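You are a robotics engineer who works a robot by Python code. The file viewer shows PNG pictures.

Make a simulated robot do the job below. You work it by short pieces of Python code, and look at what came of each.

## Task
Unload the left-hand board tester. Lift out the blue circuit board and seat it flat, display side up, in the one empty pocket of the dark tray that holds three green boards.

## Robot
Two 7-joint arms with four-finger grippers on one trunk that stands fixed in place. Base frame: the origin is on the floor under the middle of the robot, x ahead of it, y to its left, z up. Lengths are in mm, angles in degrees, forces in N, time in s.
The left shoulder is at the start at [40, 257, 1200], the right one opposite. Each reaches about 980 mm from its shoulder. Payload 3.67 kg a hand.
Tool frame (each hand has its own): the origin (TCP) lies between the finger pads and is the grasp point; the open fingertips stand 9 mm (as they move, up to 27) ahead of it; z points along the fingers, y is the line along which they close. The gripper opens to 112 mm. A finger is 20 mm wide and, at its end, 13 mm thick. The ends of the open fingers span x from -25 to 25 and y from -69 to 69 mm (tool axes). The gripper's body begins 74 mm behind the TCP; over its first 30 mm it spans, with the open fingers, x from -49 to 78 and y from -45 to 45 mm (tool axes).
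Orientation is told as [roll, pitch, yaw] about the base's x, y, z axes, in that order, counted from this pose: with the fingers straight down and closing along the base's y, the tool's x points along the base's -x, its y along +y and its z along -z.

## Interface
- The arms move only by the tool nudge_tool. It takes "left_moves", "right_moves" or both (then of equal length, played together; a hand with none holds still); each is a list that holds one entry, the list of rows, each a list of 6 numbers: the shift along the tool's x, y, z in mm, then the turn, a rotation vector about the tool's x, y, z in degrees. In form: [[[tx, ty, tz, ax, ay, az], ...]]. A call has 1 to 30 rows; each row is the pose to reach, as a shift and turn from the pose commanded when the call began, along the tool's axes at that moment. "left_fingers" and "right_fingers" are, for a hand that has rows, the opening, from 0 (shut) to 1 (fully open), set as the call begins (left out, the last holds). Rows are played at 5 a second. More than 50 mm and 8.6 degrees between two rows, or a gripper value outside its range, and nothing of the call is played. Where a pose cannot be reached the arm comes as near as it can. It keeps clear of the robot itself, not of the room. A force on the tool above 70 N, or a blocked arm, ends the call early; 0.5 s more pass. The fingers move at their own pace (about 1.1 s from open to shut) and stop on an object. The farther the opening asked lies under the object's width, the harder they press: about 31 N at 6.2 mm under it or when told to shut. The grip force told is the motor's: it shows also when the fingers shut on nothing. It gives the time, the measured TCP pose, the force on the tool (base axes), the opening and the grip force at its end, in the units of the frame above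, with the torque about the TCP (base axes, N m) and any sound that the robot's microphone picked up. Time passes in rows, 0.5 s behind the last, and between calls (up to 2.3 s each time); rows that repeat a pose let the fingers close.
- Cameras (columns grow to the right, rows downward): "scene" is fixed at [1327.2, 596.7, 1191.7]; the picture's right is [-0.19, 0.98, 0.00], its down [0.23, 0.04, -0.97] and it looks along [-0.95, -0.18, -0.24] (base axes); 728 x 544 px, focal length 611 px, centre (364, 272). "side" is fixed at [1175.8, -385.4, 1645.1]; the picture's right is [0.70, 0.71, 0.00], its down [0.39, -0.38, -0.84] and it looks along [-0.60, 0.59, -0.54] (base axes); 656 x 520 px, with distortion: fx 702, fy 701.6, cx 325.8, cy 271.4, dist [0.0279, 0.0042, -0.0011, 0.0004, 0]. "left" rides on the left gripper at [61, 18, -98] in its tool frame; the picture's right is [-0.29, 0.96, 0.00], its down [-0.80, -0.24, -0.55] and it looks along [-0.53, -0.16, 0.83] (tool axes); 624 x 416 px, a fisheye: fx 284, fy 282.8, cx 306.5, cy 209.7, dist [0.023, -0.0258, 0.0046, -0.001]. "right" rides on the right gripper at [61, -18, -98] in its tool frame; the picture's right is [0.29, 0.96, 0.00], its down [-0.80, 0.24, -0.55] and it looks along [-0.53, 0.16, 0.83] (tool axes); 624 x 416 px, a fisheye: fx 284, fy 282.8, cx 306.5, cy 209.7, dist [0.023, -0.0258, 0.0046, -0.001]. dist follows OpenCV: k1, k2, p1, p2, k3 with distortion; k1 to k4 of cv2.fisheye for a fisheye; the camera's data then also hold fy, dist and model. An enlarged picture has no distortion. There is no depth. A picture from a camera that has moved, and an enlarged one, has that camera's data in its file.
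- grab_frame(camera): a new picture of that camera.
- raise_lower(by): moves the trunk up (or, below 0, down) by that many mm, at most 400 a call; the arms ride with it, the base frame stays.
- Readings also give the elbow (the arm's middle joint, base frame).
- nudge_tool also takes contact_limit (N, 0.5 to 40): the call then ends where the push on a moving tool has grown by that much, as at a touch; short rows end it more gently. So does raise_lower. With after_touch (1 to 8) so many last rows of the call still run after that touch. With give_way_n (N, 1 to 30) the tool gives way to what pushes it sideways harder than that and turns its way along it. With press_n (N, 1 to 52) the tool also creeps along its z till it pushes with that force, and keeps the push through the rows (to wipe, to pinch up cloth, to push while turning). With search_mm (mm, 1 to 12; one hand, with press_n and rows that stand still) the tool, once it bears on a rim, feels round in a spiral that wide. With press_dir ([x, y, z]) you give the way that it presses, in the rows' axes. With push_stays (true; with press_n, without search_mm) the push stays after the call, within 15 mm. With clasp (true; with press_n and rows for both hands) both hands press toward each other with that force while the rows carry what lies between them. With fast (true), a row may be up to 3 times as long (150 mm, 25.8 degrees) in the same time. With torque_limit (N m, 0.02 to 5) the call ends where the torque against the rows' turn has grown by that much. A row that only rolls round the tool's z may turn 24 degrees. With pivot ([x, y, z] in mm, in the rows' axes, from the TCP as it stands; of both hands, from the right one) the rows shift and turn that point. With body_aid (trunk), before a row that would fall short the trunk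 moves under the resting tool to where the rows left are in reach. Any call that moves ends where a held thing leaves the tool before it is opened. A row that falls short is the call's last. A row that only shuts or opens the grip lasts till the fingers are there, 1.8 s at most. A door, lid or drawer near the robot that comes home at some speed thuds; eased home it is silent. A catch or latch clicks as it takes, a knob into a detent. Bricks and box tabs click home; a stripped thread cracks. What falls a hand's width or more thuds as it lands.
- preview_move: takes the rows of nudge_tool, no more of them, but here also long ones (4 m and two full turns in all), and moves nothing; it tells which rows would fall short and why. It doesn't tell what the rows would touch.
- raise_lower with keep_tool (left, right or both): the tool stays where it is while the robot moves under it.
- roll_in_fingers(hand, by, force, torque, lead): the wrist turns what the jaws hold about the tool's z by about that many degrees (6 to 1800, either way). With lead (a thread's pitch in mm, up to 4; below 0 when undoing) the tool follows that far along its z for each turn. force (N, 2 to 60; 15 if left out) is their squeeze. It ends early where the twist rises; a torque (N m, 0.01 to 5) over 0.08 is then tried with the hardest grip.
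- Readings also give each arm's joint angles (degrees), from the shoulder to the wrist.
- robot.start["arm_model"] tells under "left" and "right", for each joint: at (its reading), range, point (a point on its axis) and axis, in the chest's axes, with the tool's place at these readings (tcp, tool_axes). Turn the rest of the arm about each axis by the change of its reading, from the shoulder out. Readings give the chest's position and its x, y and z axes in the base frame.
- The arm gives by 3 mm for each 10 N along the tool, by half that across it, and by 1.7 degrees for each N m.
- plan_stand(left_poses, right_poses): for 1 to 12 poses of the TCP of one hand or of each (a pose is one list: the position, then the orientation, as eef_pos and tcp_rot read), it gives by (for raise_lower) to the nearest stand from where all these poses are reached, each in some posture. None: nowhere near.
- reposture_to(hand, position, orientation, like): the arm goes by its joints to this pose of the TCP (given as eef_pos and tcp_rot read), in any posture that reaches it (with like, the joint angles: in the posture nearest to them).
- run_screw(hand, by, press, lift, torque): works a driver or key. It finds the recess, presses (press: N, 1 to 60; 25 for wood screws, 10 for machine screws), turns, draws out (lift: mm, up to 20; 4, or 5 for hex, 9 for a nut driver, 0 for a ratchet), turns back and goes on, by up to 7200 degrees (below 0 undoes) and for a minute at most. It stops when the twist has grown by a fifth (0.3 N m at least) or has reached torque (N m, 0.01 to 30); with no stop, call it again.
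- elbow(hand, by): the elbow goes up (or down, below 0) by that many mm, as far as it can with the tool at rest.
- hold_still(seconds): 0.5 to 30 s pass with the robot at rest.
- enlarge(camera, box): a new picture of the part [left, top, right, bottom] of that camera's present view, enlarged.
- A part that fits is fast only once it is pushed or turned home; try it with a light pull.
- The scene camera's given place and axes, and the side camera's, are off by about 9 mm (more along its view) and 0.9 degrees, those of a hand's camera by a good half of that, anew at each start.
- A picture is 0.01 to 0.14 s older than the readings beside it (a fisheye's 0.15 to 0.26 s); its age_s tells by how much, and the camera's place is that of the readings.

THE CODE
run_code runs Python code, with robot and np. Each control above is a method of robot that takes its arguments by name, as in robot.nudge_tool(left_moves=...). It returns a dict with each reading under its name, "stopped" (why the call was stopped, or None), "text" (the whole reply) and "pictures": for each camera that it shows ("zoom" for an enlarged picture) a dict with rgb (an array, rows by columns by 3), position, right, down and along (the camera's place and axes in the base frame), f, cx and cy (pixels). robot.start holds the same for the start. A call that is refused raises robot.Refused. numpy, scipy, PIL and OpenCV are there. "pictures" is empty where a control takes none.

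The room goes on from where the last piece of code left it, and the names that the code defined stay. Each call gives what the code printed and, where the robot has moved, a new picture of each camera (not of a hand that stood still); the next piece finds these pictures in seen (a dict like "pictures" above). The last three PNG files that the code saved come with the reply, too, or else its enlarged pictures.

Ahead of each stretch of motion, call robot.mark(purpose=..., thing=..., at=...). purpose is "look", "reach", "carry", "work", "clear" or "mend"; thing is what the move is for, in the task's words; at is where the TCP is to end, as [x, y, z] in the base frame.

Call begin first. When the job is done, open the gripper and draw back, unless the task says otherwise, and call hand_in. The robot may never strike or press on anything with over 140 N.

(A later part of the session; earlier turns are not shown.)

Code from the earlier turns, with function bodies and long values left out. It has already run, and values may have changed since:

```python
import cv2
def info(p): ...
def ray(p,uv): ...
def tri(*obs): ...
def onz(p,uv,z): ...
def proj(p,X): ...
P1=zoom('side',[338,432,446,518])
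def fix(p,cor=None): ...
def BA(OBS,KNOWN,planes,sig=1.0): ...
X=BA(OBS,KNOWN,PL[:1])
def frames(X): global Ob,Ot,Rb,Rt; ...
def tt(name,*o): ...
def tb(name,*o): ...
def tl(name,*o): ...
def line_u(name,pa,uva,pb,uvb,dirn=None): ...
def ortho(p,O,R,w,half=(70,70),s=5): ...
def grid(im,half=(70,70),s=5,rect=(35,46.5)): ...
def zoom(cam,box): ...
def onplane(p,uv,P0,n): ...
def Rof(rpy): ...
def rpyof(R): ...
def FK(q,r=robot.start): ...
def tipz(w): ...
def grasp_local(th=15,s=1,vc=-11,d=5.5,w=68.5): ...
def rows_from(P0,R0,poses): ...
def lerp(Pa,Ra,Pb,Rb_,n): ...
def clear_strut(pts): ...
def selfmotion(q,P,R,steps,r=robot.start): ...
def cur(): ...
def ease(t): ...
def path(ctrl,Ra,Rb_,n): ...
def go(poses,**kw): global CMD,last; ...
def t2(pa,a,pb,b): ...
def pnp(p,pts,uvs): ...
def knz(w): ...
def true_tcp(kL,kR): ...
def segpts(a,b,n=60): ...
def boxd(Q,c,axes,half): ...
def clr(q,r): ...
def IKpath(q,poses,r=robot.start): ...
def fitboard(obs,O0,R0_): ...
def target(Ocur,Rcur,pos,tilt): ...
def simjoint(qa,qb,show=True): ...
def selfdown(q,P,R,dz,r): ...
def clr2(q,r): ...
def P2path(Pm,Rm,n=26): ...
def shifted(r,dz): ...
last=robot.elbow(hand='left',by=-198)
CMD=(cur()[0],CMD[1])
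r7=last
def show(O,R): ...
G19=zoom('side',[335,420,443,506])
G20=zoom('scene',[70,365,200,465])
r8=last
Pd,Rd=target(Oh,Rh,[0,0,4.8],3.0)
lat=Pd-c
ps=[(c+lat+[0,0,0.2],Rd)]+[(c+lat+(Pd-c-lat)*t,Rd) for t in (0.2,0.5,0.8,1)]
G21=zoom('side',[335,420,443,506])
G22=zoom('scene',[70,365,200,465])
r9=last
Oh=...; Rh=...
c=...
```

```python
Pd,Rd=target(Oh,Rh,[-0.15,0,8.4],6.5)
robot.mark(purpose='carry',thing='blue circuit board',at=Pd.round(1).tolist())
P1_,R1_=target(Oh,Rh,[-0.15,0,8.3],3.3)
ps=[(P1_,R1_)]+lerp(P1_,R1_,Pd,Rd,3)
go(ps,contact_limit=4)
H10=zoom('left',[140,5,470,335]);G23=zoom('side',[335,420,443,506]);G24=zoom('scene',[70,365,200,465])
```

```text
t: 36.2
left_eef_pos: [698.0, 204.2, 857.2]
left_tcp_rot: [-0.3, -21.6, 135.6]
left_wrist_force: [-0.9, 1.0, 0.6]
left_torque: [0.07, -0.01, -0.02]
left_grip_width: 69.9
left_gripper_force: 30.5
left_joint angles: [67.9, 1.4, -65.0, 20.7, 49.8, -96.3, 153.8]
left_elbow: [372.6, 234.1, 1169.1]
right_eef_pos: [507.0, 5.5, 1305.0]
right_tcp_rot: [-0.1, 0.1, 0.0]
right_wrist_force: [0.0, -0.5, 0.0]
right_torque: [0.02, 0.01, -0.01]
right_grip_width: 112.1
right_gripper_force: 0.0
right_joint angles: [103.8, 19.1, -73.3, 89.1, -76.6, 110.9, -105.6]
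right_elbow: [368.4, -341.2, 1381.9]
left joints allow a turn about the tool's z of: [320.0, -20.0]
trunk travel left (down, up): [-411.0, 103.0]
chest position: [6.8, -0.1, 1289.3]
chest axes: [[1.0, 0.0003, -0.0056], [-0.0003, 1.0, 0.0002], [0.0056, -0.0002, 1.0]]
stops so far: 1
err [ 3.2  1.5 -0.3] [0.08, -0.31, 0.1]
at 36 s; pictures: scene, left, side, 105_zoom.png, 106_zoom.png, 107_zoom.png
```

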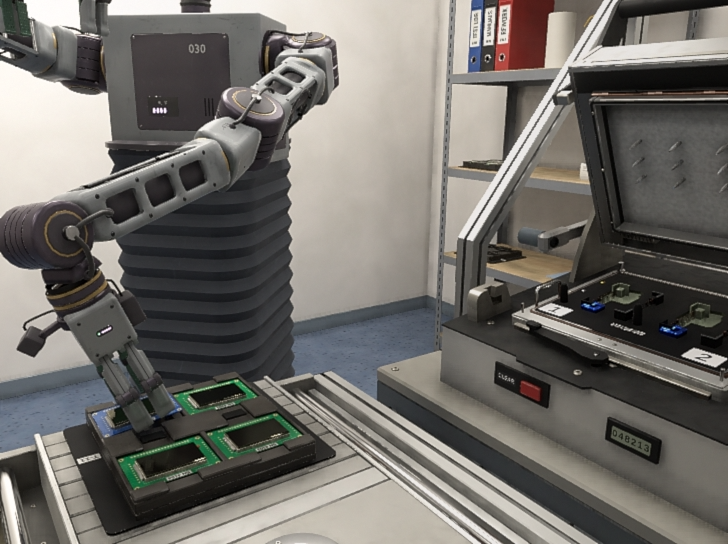

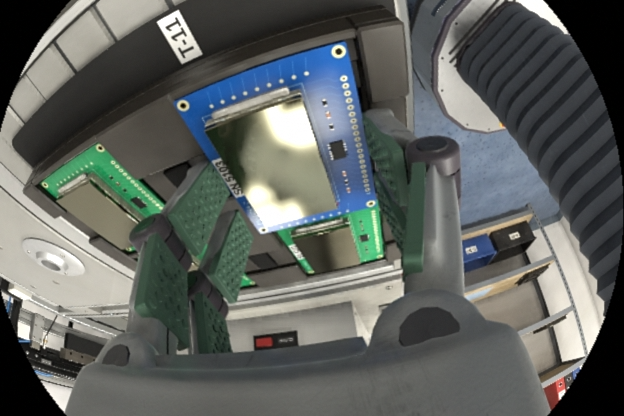

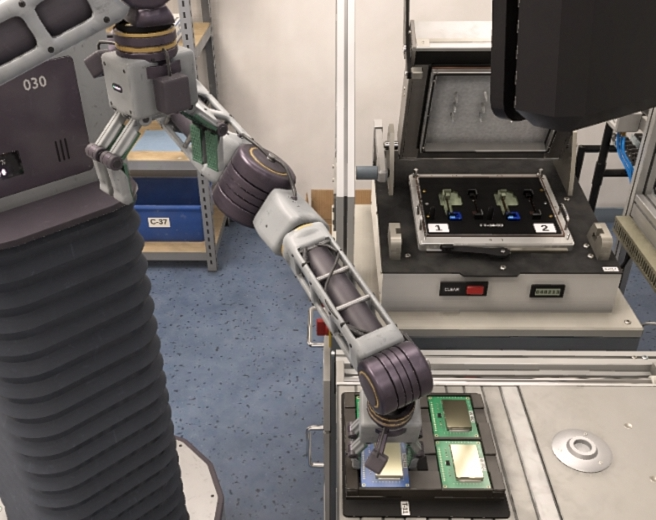

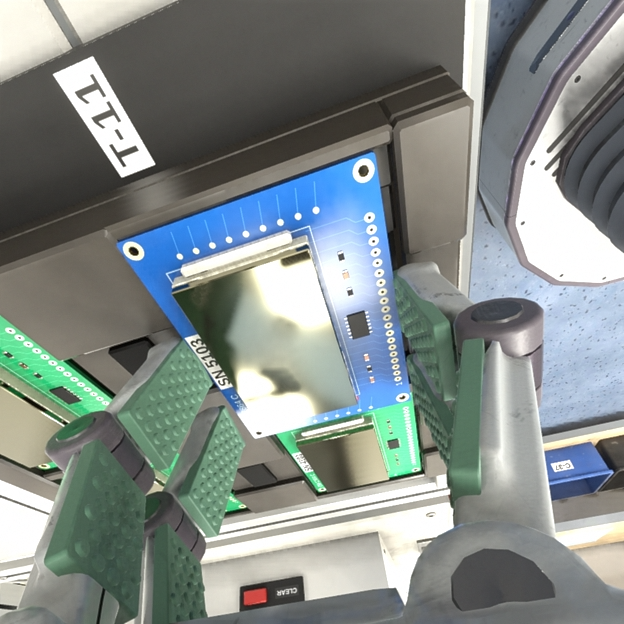

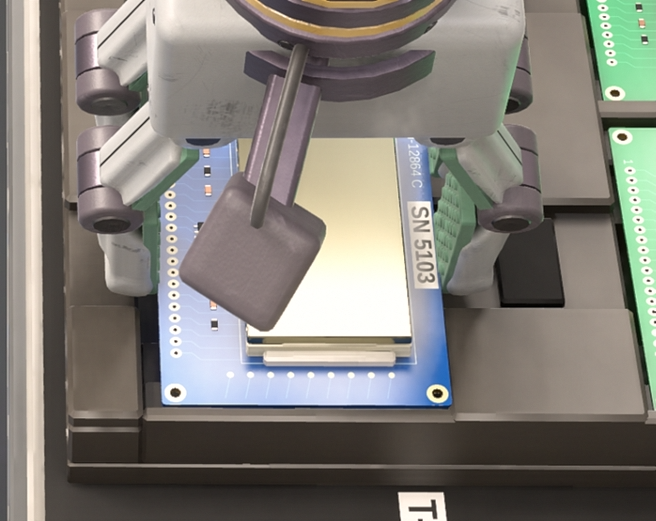

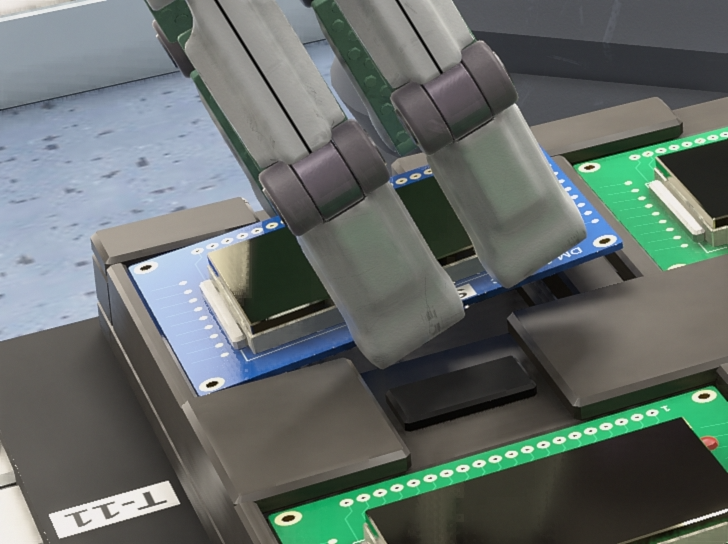

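```python
r10=last
Oh,Rh=fitboard([(G23,2,(175.5,393)),(G23,3,(437.5,393)),(G24,2,(146,268)),(G24,3,(212,384.5)),(G24,1,(604.5,241))],Ot+[0,0,8],Rt);show(Oh,Rh)
for c in ([-35,-46.5,-1.6],[35,-46.5,-1.6],[35,46.5,-1.6],[-35,46.5,-1.6],[35,-10.2,-5.1]): print((Oh+Rh@c-Ot)@Rt)
def shift(a,b,box):
    l,t,r_,bt=box;f=lambda p:cv2.cvtColor(np.ascontiguousarray(p['rgb'][t:bt,l:r_]),cv2.COLOR_RGB2GRAY).astype(np.float32)
    return np.round(cv2.findTransformECC(f(a),f(b),np.eye(2,3,dtype=np.float32),cv2.MOTION_TRANSLATION)[1][:,2],2).tolist()
print('tray shift px',shift(G19,G23,(580,20,656,300)),shift(G20,G24,(480,380,728,544)))
for r in (r7,r8,r9,r10): print((np.array(r['left_eef_pos'])-Ot)@Rt,(FK(r['left_joint angles'],r)[0]-Ot)@Rt,np.array(r['left_wrist_force'])@Rt,np.array(r['left_torque'])@Rt*100)
N1=zoom('left',[320,30,440,150]);N2=zoom('left',[140,80,260,200]);N5=zoom('side',[350,455,420,510])
```

```text
res [-0.3 -0.4  0.2 -0.  -0.2  0.3  0.1  0.  -0.2  0. ]
pos [2.64, -1.99, 8.58] rot [6.19, -0.22, 0.16]
[-32.2 -48.1   1.8]
[ 37.8 -48.    2.1]
[37.5 44.5 12.1]
[-32.5  44.3  11.9]
[ 37.7 -11.5   2.5]
tray shift px [0.07000000029802322, -0.4099999964237213] [-0.1899999976158142, -0.75]
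[ 0.8  5.9 50.2] [-3.6  6.4 54.6] [-0.8  0.3 -0.6] [-0.7 -2.1  2. ]
[ 1.8  6.9 32.8] [-2.2  8.4 35.9] [-0.1 -0.6  0.2] [-4.2  2.8  1. ]
[ 0.3  5.7 33.3] [-4.7  6.4 36.1] [-1.5  1.3  1. ] [-1.4 -2.8 -2. ]
[ 4.8  3.4 34.4] [-0.3  4.  37.9] [0.1 1.3 0.6] [ 4.2 -5.7 -2. ]
at 36 s; pictures: 109_zoom.png, 110_zoom.png, 111_zoom.png
```

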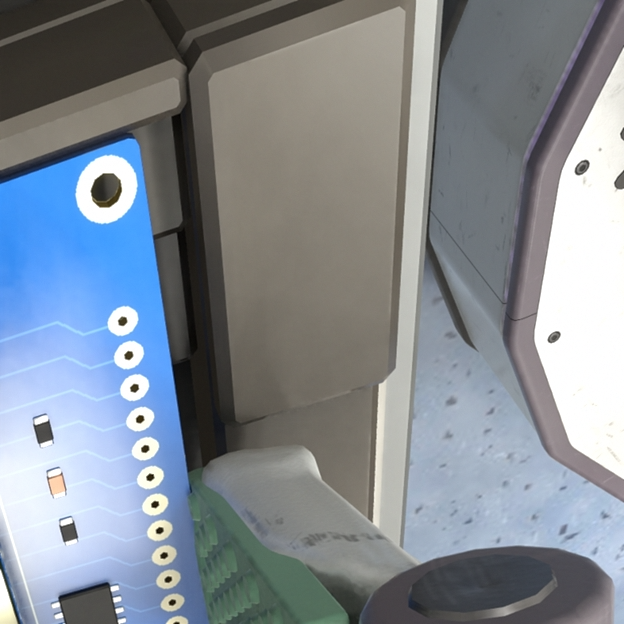

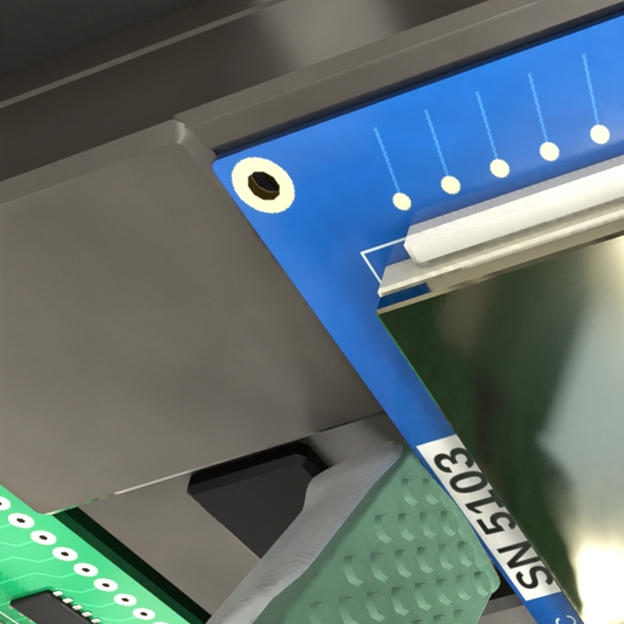

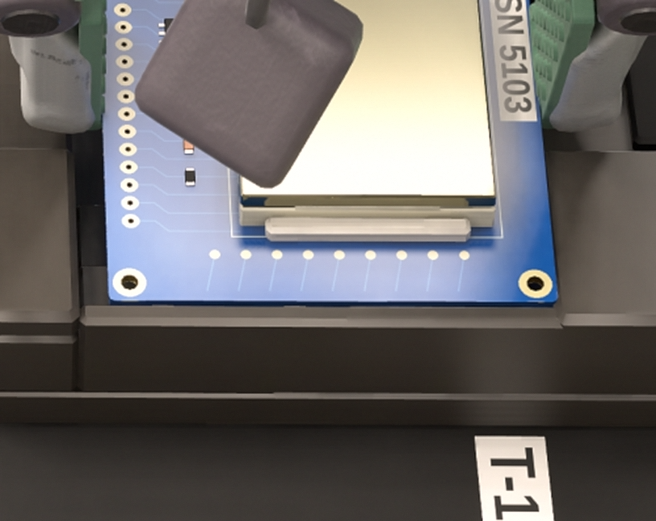

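```python
Pd=CMD[0]+Rt@np.array([-1.8,1.4,-0.2])
robot.mark(purpose='carry',thing='blue circuit board',at=Pd.round(1).tolist())
go(lerp(*CMD,Pd,CMD[1],2))
H11=zoom('left',[140,5,470,335]);G25=zoom('side',[335,420,443,506]);G26=zoom('scene',[70,365,200,465])
```

```text
t: 37.5
left_eef_pos: [691.6, 204.2, 857.3]
left_tcp_rot: [-0.3, -21.6, 135.5]
left_wrist_force: [0.8, 0.9, -1.2]
left_torque: [-0.09, 0.0, 0.03]
left_grip_width: 69.9
left_gripper_force: 30.3
left_joint angles: [66.3, 4.4, -64.8, 26.9, 49.9, -98.1, 156.0]
left_elbow: [369.3, 253.9, 1161.8]
right_eef_pos: [507.1, 6.3, 1304.9]
right_tcp_rot: [-0.1, 0.1, 0.0]
right_wrist_force: [0.2, 0.5, -0.3]
right_torque: [-0.02, -0.02, 0.0]
right_grip_width: 112.1
right_gripper_force: 0.0
right_joint angles: [103.8, 19.1, -73.3, 89.1, -76.6, 110.9, -105.6]
right_elbow: [368.4, -341.2, 1381.9]
left joints allow a turn about the tool's z of: [320.0, -20.0]
trunk travel left (down, up): [-411.0, 103.0]
chest position: [6.9, -0.6, 1289.8]
chest axes: [[1.0, 0.0, -0.0056], [0.0, 1.0, -0.0006], [0.0056, 0.0006, 1.0]]
stops so far: 1
err [-1.   1.8  0. ] [0.08, -0.31, 0.0]
at 37 s; pictures: scene, left, side, 113_zoom.png, 114_zoom.png, 115_zoom.png
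```

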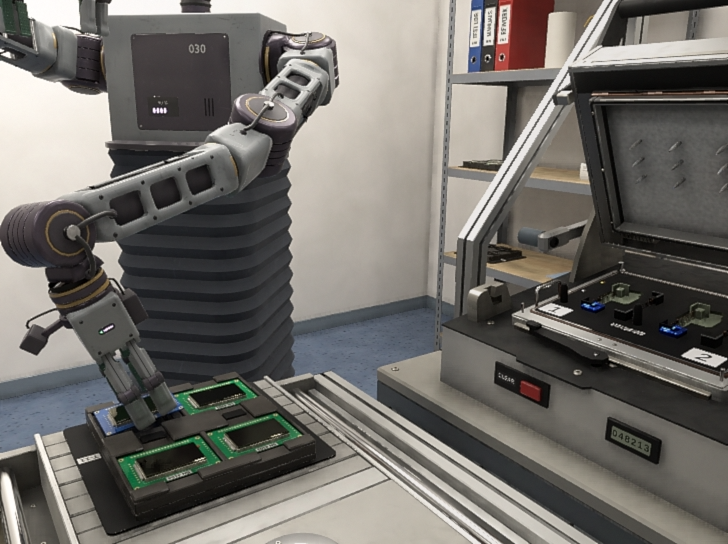

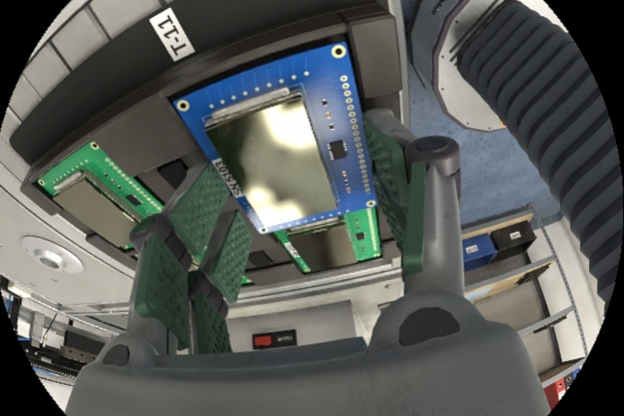

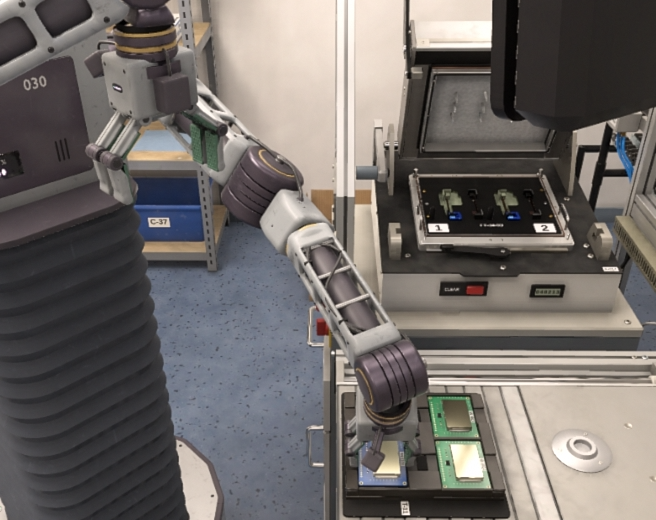

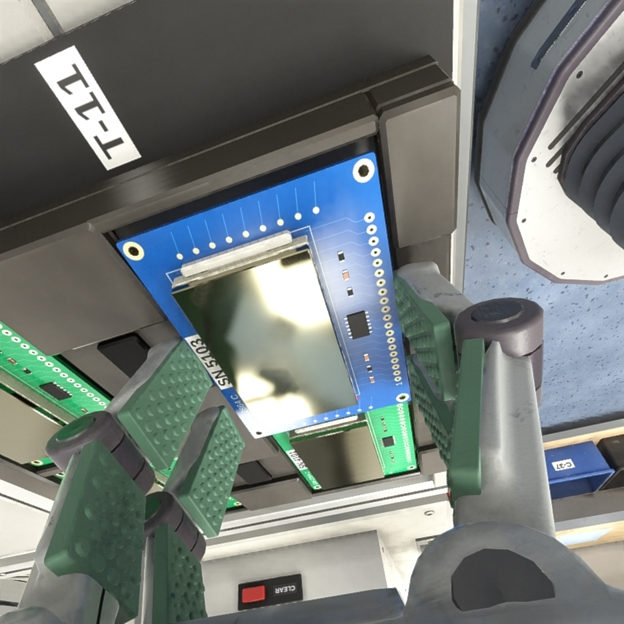

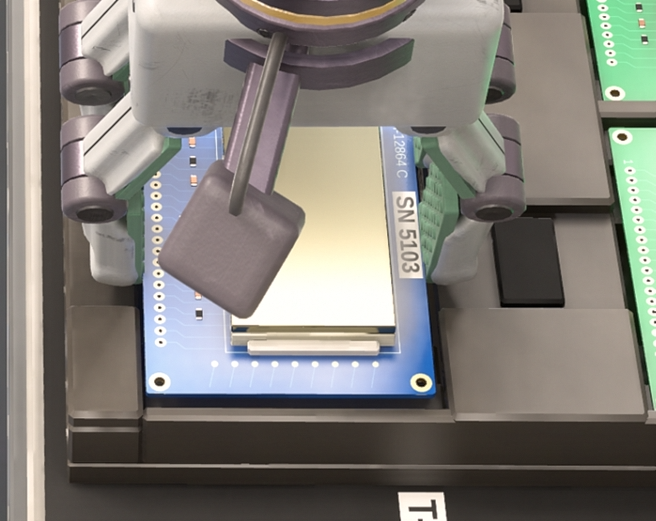

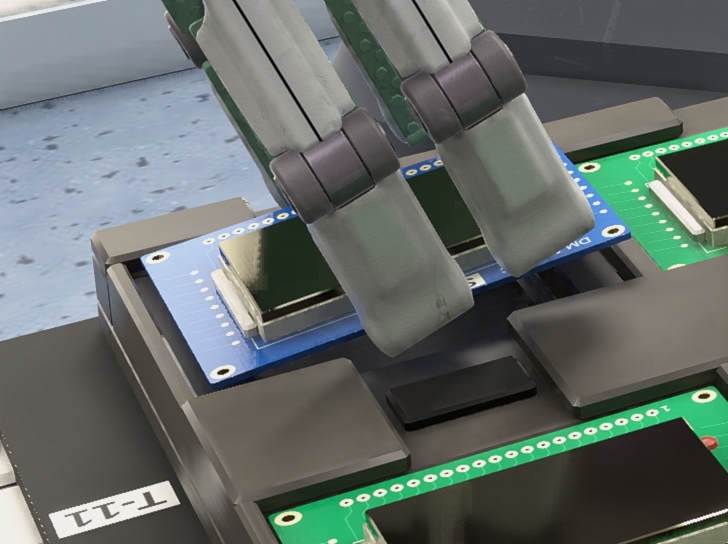

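```python
r11=last
Oh,Rh=fitboard([(G25,2,(159.5,382)),(G25,3,(421.5,382.5)),(G26,2,(158,257.5)),(G26,3,(223,372)),(G26,1,(613.5,231.5))],Ot+[0,0,8],Rt);show(Oh,Rh)
for c in ([-35,-46.5,-1.6],[35,-46.5,-1.6],[35,46.5,-1.6],[-35,46.5,-1.6],[35,-10.2,-5.1]): print((Oh+Rh@c-Ot)@Rt)
G27=zoom('side',[335,420,443,506]);G28=zoom('scene',[70,365,200,465])
print(shift(G25,G27,(170,330,420,392)),shift(G26,G28,(200,270,330,340)))
```

```text
res [ 0.  -0.7 -0.1 -0.4 -0.2  0.5  0.1  0.2 -0.6  0.1]
pos [-0.89, 1.27, 8.62] rot [6.07, -0.4, -0.07]
[-35.9 -44.7   1.9]
[ 34.1 -44.9   2.3]
[34.2 47.6 12.2]
[-35.8  47.7  11.7]
[34.1 -8.4  2.7]
[0.0, 0.0] [-0.009999999776482582, -0.0]
at 37 s; pictures: 117_zoom.png, 118_zoom.png
```

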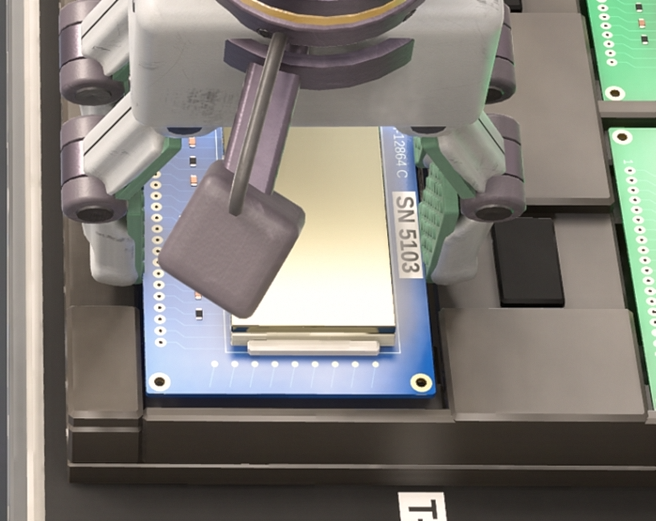

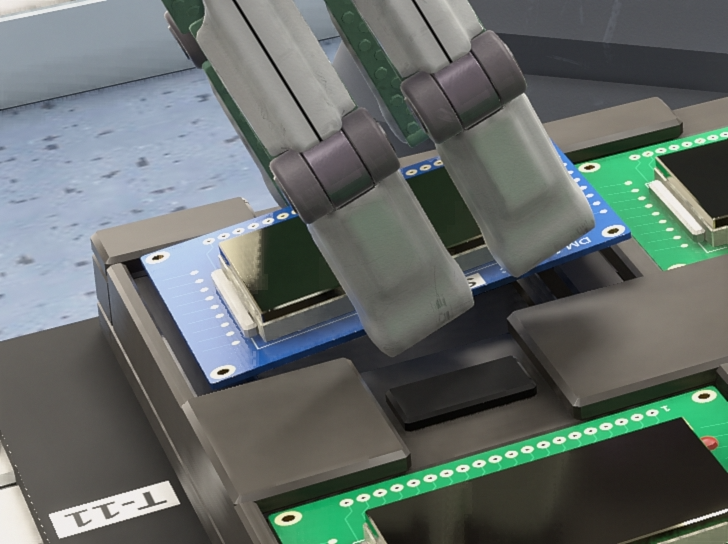

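```python
Pd=CMD[0]+Rt@np.array([0.7,-1.3,-0.3])
robot.mark(purpose='carry',thing='blue circuit board',at=Pd.round(1).tolist())
go(lerp(*CMD,Pd,CMD[1],2))
G29=zoom('side',[335,420,443,506]);G30=zoom('scene',[70,365,200,465])
def track(a,b,uv,h=11,s=30):
    g=lambda p:cv2.cvtColor(np.ascontiguousarray(p['rgb']),cv2.COLOR_RGB2GRAY).astype(np.float32)
    x,y=int(round(uv[0])),int(round(uv[1]));m=cv2.matchTemplate(g(b)[y-s:y+s+1,x-s:x+s+1],g(a)[y-h+3:y+h-2,x-h:x+h+1],cv2.TM_CCOEFF_NORMED)
    m=cv2.resize(m,None,fx=5,fy=5,interpolation=cv2.INTER_CUBIC);_,v,_,l=cv2.minMaxLoc(m)
    return np.array(uv)+[(l[0]-2)/5-(s-h),(l[1]-2)/5-(s-h+3)]
Oh,Rh=fitboard([(G29,i,track(G25,G29,uv)) for i,uv in ((2,(159.5,382)),(3,(421.5,382.5)))]+[(G30,i,track(G26,G30,uv)) for i,uv in ((2,(158,257.5)),(3,(223,372)),(1,(613.5,231.5)))],Ot+[0,0,8],Rt);show(Oh,Rh)
```

```text
t: 38.4
left_eef_pos: [693.9, 203.4, 858.5]
left_tcp_rot: [-0.1, -21.8, 135.3]
left_wrist_force: [-0.3, 0.2, -0.5]
left_torque: [-0.01, -0.01, 0.03]
left_grip_width: 69.9
left_gripper_force: 29.9
left_joint angles: [67.5, 2.2, -64.9, 22.4, 49.9, -97.2, 154.2]
left_elbow: [370.8, 239.9, 1166.9]
right_eef_pos: [507.3, 5.6, 1304.8]
right_tcp_rot: [-0.1, 0.1, 0.0]
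right_wrist_force: [-0.1, 0.0, -0.5]
right_torque: [0.02, -0.01, 0.01]
right_grip_width: 112.1
right_gripper_force: 0.0
right_joint angles: [103.8, 19.1, -73.3, 89.1, -76.6, 110.9, -105.6]
right_elbow: [368.4, -341.2, 1381.9]
left joints allow a turn about the tool's z of: [320.0, -20.0]
trunk travel left (down, up): [-411.0, 103.0]
chest position: [8.1, 0.2, 1290.1]
chest axes: [[1.0, 0.0, -0.0058], [0.0, 1.0, 0.0], [0.0058, 0.0, 1.0]]
stops so far: 1
err [-0.1  1.4  1.5] [0.09, -0.04, -0.12]
res [-0.1 -0.7 -0.  -0.4 -0.2  0.5  0.2  0.2 -0.6  0.1]
pos [0.7, -0.05, 9.15] rot [6.55, 0.09, -0.07]
at 38 s; pictures: scene, side, 120_zoom.png, 121_zoom.png
```

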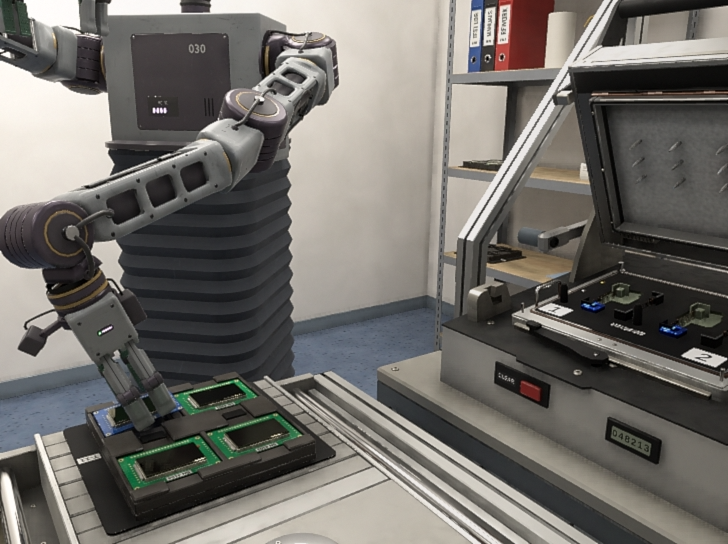

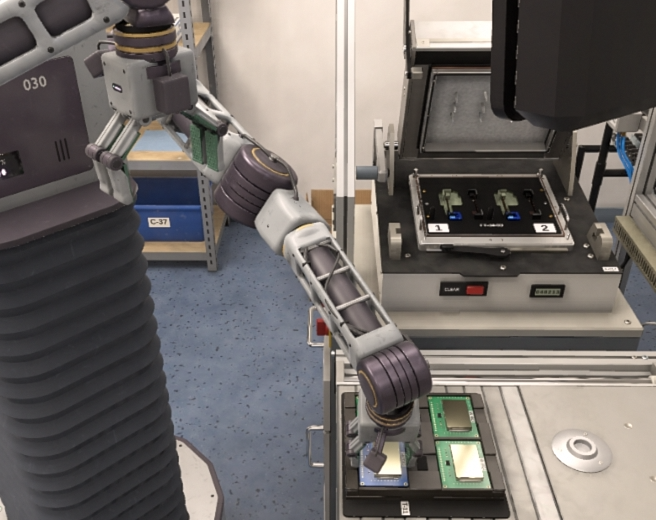

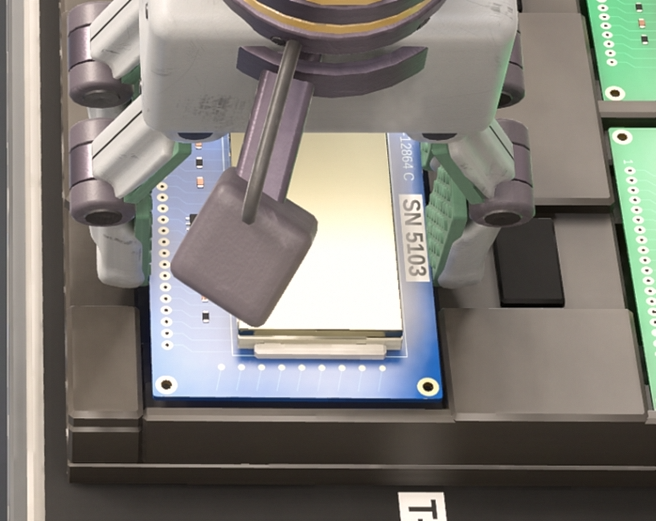

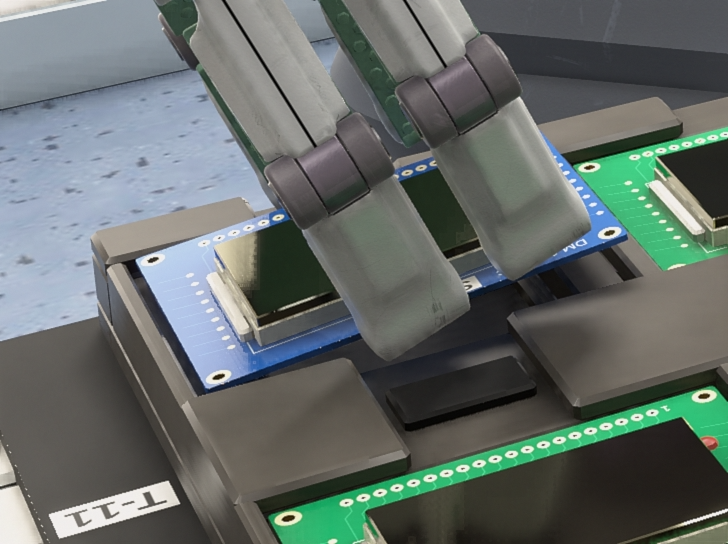

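```python
Pc=CMD[0]+[0,0,120]+30*Rt[:,1]
robot.mark(purpose='clear',thing='blue circuit board',at=Pc.round(1).tolist())
go([CMD],left_fingers=78/112)
H12=zoom('left',[140,5,470,335]);G31=zoom('side',[335,420,443,506]);G32=zoom('scene',[70,365,200,465])
```

```text
t: 39.1
left_eef_pos: [693.3, 203.4, 857.6]
left_tcp_rot: [-0.4, -21.7, 135.6]
left_wrist_force: [0.8, 0.8, -0.1]
left_mean force: [-0.48, -0.56, -0.06]
left_torque: [-0.02, -0.01, -0.04]
left_grip_width: 78.2
left_gripper_force: 0.1
left_joint angles: [66.6, 3.9, -64.8, 26.0, 49.8, -98.0, 155.6]
left_elbow: [368.7, 249.8, 1164.3]
right_eef_pos: [507.2, 5.8, 1304.8]
right_tcp_rot: [-0.1, 0.1, 0.0]
right_wrist_force: [0.0, -0.6, 0.1]
right_mean force: [0.02, 0.11, 0.33]
right_torque: [-0.01, 0.01, -0.02]
right_grip_width: 112.1
right_gripper_force: 0.0
right_joint angles: [103.8, 19.1, -73.3, 89.1, -76.6, 110.9, -105.6]
right_elbow: [368.4, -341.2, 1381.9]
left joints allow a turn about the tool's z of: [320.0, -20.0]
trunk travel left (down, up): [-411.0, 103.0]
chest position: [8.0, 0.4, 1290.1]
chest axes: [[1.0, 0.0, -0.0057], [0.0, 1.0, -0.0001], [0.0057, 0.0001, 1.0]]
stops so far: 1
err [-0.7  1.4  0.6] [0.22, -0.31, 0.07]
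at 39 s; pictures: scene, left, side, 124_zoom.png, 125_zoom.png, 126_zoom.png
```

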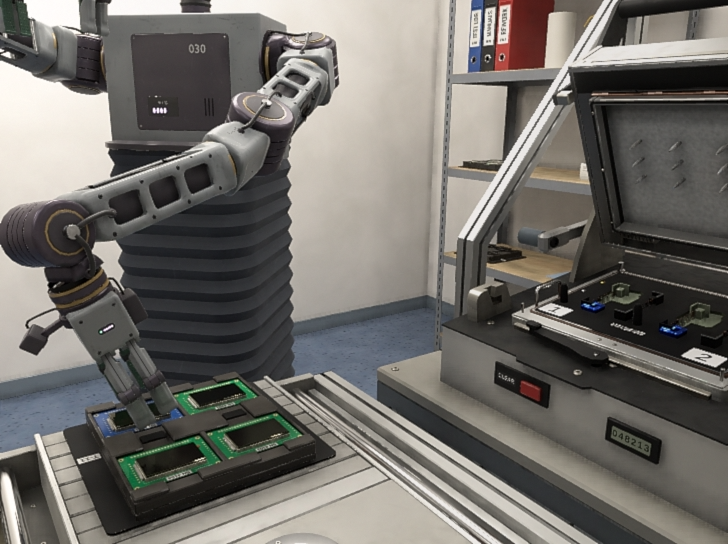

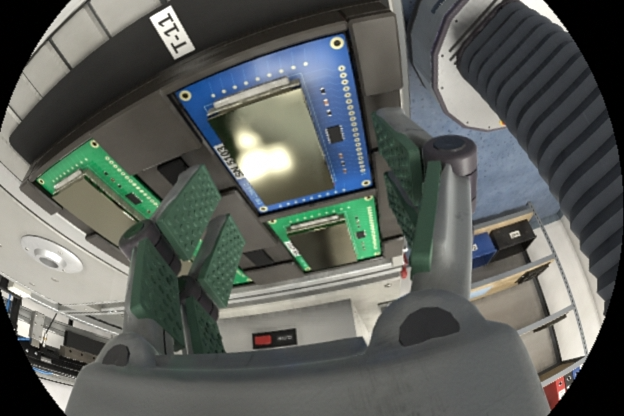

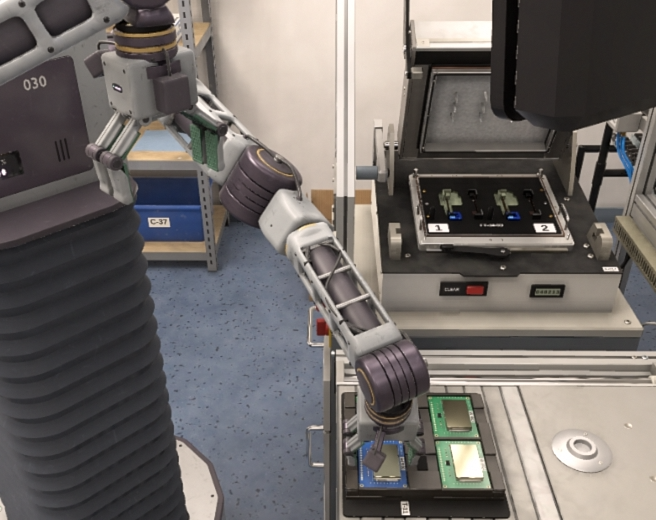

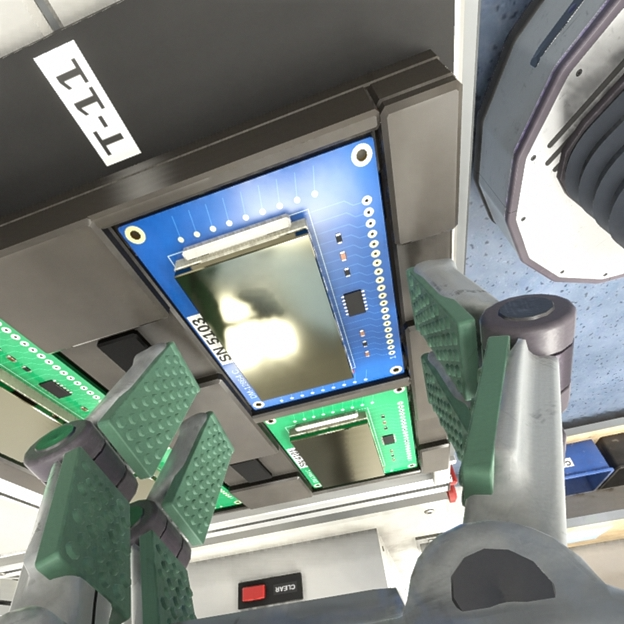

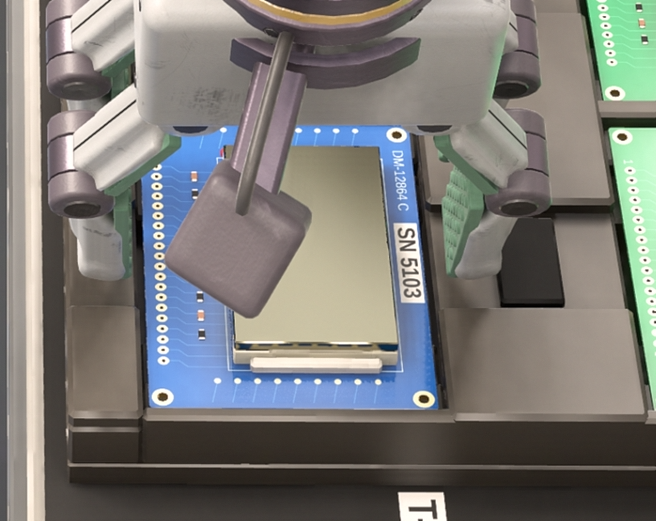

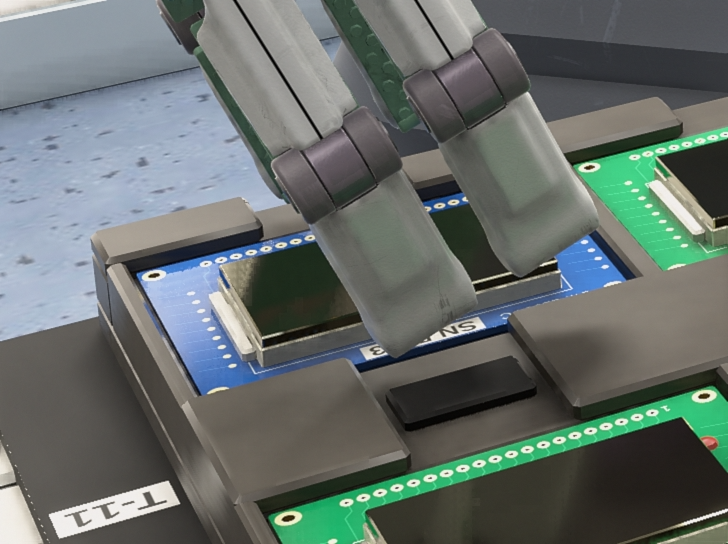

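```python
Pc=CMD[0]+[0,0,115]+10*Rt[:,1]
ps=path([CMD[0],CMD[0]+[0,0,70],Pc],CMD[1],CMD[1],8)
pv=robot.preview_move(left_moves=[rows_from(*CMD,ps)])['text'];print(pv)
if 'every row' in pv:
    robot.mark(purpose='clear',thing='blue circuit board',at=Pc.round(1).tolist())
    go(ps,left_fingers=1.0)
    V1=zoom('side',[338,432,446,518]);V2=zoom('scene',[80,380,200,470]);V3=zoom('left',[230,70,410,220])
```

```text
every row is in reach
t: 41.1
left_eef_pos: [683.1, 211.1, 973.4]
left_tcp_rot: [-0.4, -21.7, 135.6]
left_wrist_force: [-0.1, -0.1, -0.3]
left_torque: [0.01, 0.02, 0.02]
left_grip_width: 112.3
left_gripper_force: 0.1
left_joint angles: [69.2, 14.8, -61.9, 49.2, 53.4, -113.1, 162.6]
left_elbow: [374.9, 318.1, 1182.7]
right_eef_pos: [507.1, 6.2, 1304.8]
right_tcp_rot: [-0.1, 0.1, 0.0]
right_wrist_force: [-0.9, 0.1, -0.7]
right_torque: [0.0, -0.02, 0.0]
right_grip_width: 112.1
right_gripper_force: 0.0
right_joint angles: [103.8, 19.1, -73.3, 89.1, -76.6, 110.9, -105.6]
right_elbow: [368.4, -341.2, 1381.9]
left joints allow a turn about the tool's z of: [330.0, -10.0]
trunk travel left (down, up): [-411.0, 103.0]
chest position: [7.7, 1.0, 1290.2]
chest axes: [[1.0, 0.0, -0.0056], [0.0, 1.0, -0.0004], [0.0056, 0.0004, 1.0]]
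stops so far: 1
err [-3.8  2.   1.4] [0.22, -0.31, 0.07]
at 41 s; pictures: scene, left, side, 130_zoom.png, 131_zoom.png, 132_zoom.png
```

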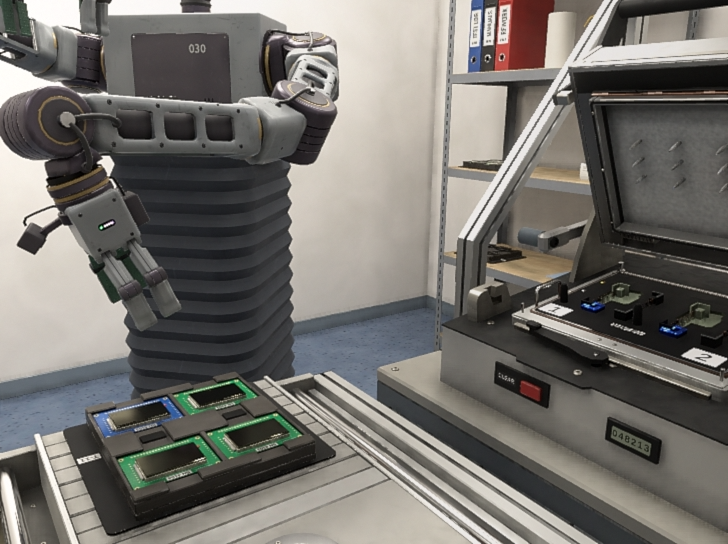

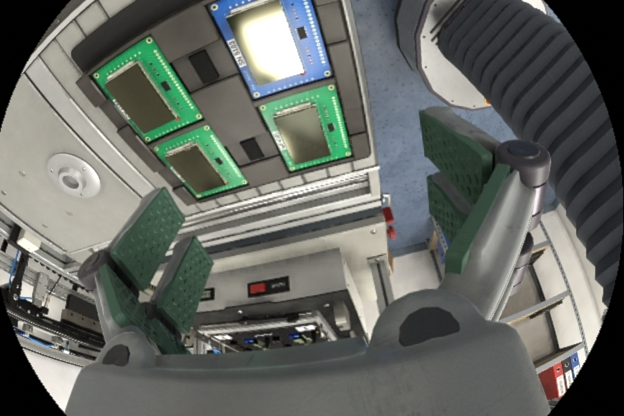

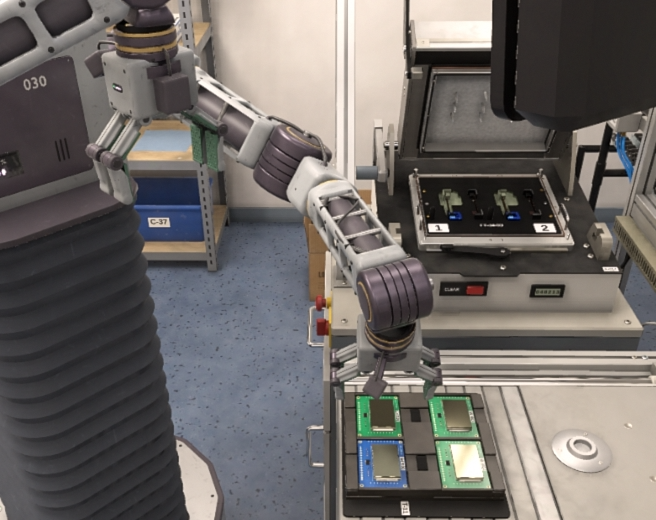

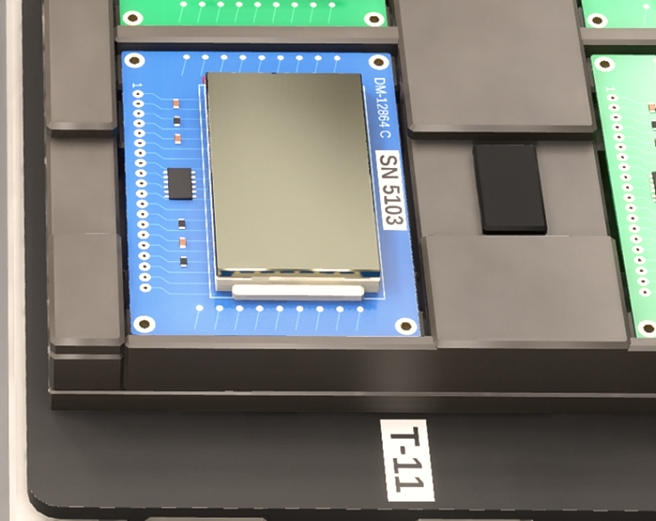

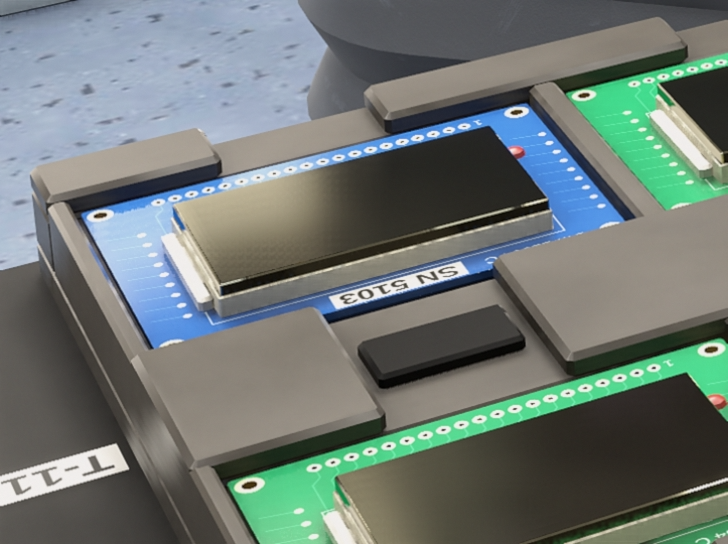

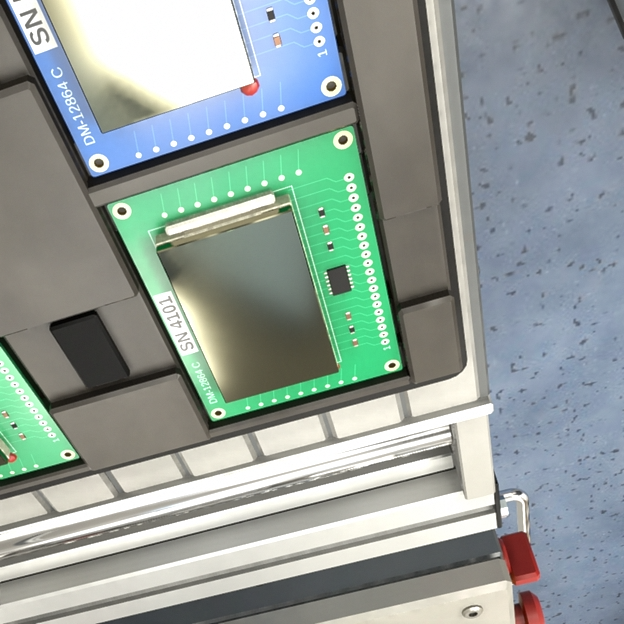

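```python
Of,Rf=fitboard([(V1,0,(134,61)),(V1,1,(379,62)),(V1,2,(144.5,324)),(V1,3,(406,326)),(V2,0,(516,112.5)),(V2,2,(100,215))],Ot,Rt);show(Of,Rf)
for a,b in (((207,73),(489,126)),((359,73),(550,198)),((218,269),(175,205)),((379,270),(220,282))): print('display corner',(t2(V1,a,V2,b)[0]-Ot)@Rt)
print('tray shift px',shift(P1,V1,(450,20,656,400)))
```

```text
res [ 0.2 -0.5 -0.2  0.2 -0.2 -0.2  0.1 -0.2 -0.2  0.2 -0.2  0.2]
pos [-0.11, 0.07, 0.07] rot [-0.1, 0.01, -0.08]
display corner [-13.7  32.3   7.2]
display corner [25.4 32.9  7. ]
display corner [-13.8 -31.9   7. ]
display corner [ 25.4 -32.4   7.6]
tray shift px [0.019999999552965164, 0.10000000149011612]
at 41 s; pictures: none, as the robot has not moved
```

Request:
hand_in()

```text
Handed in.
```

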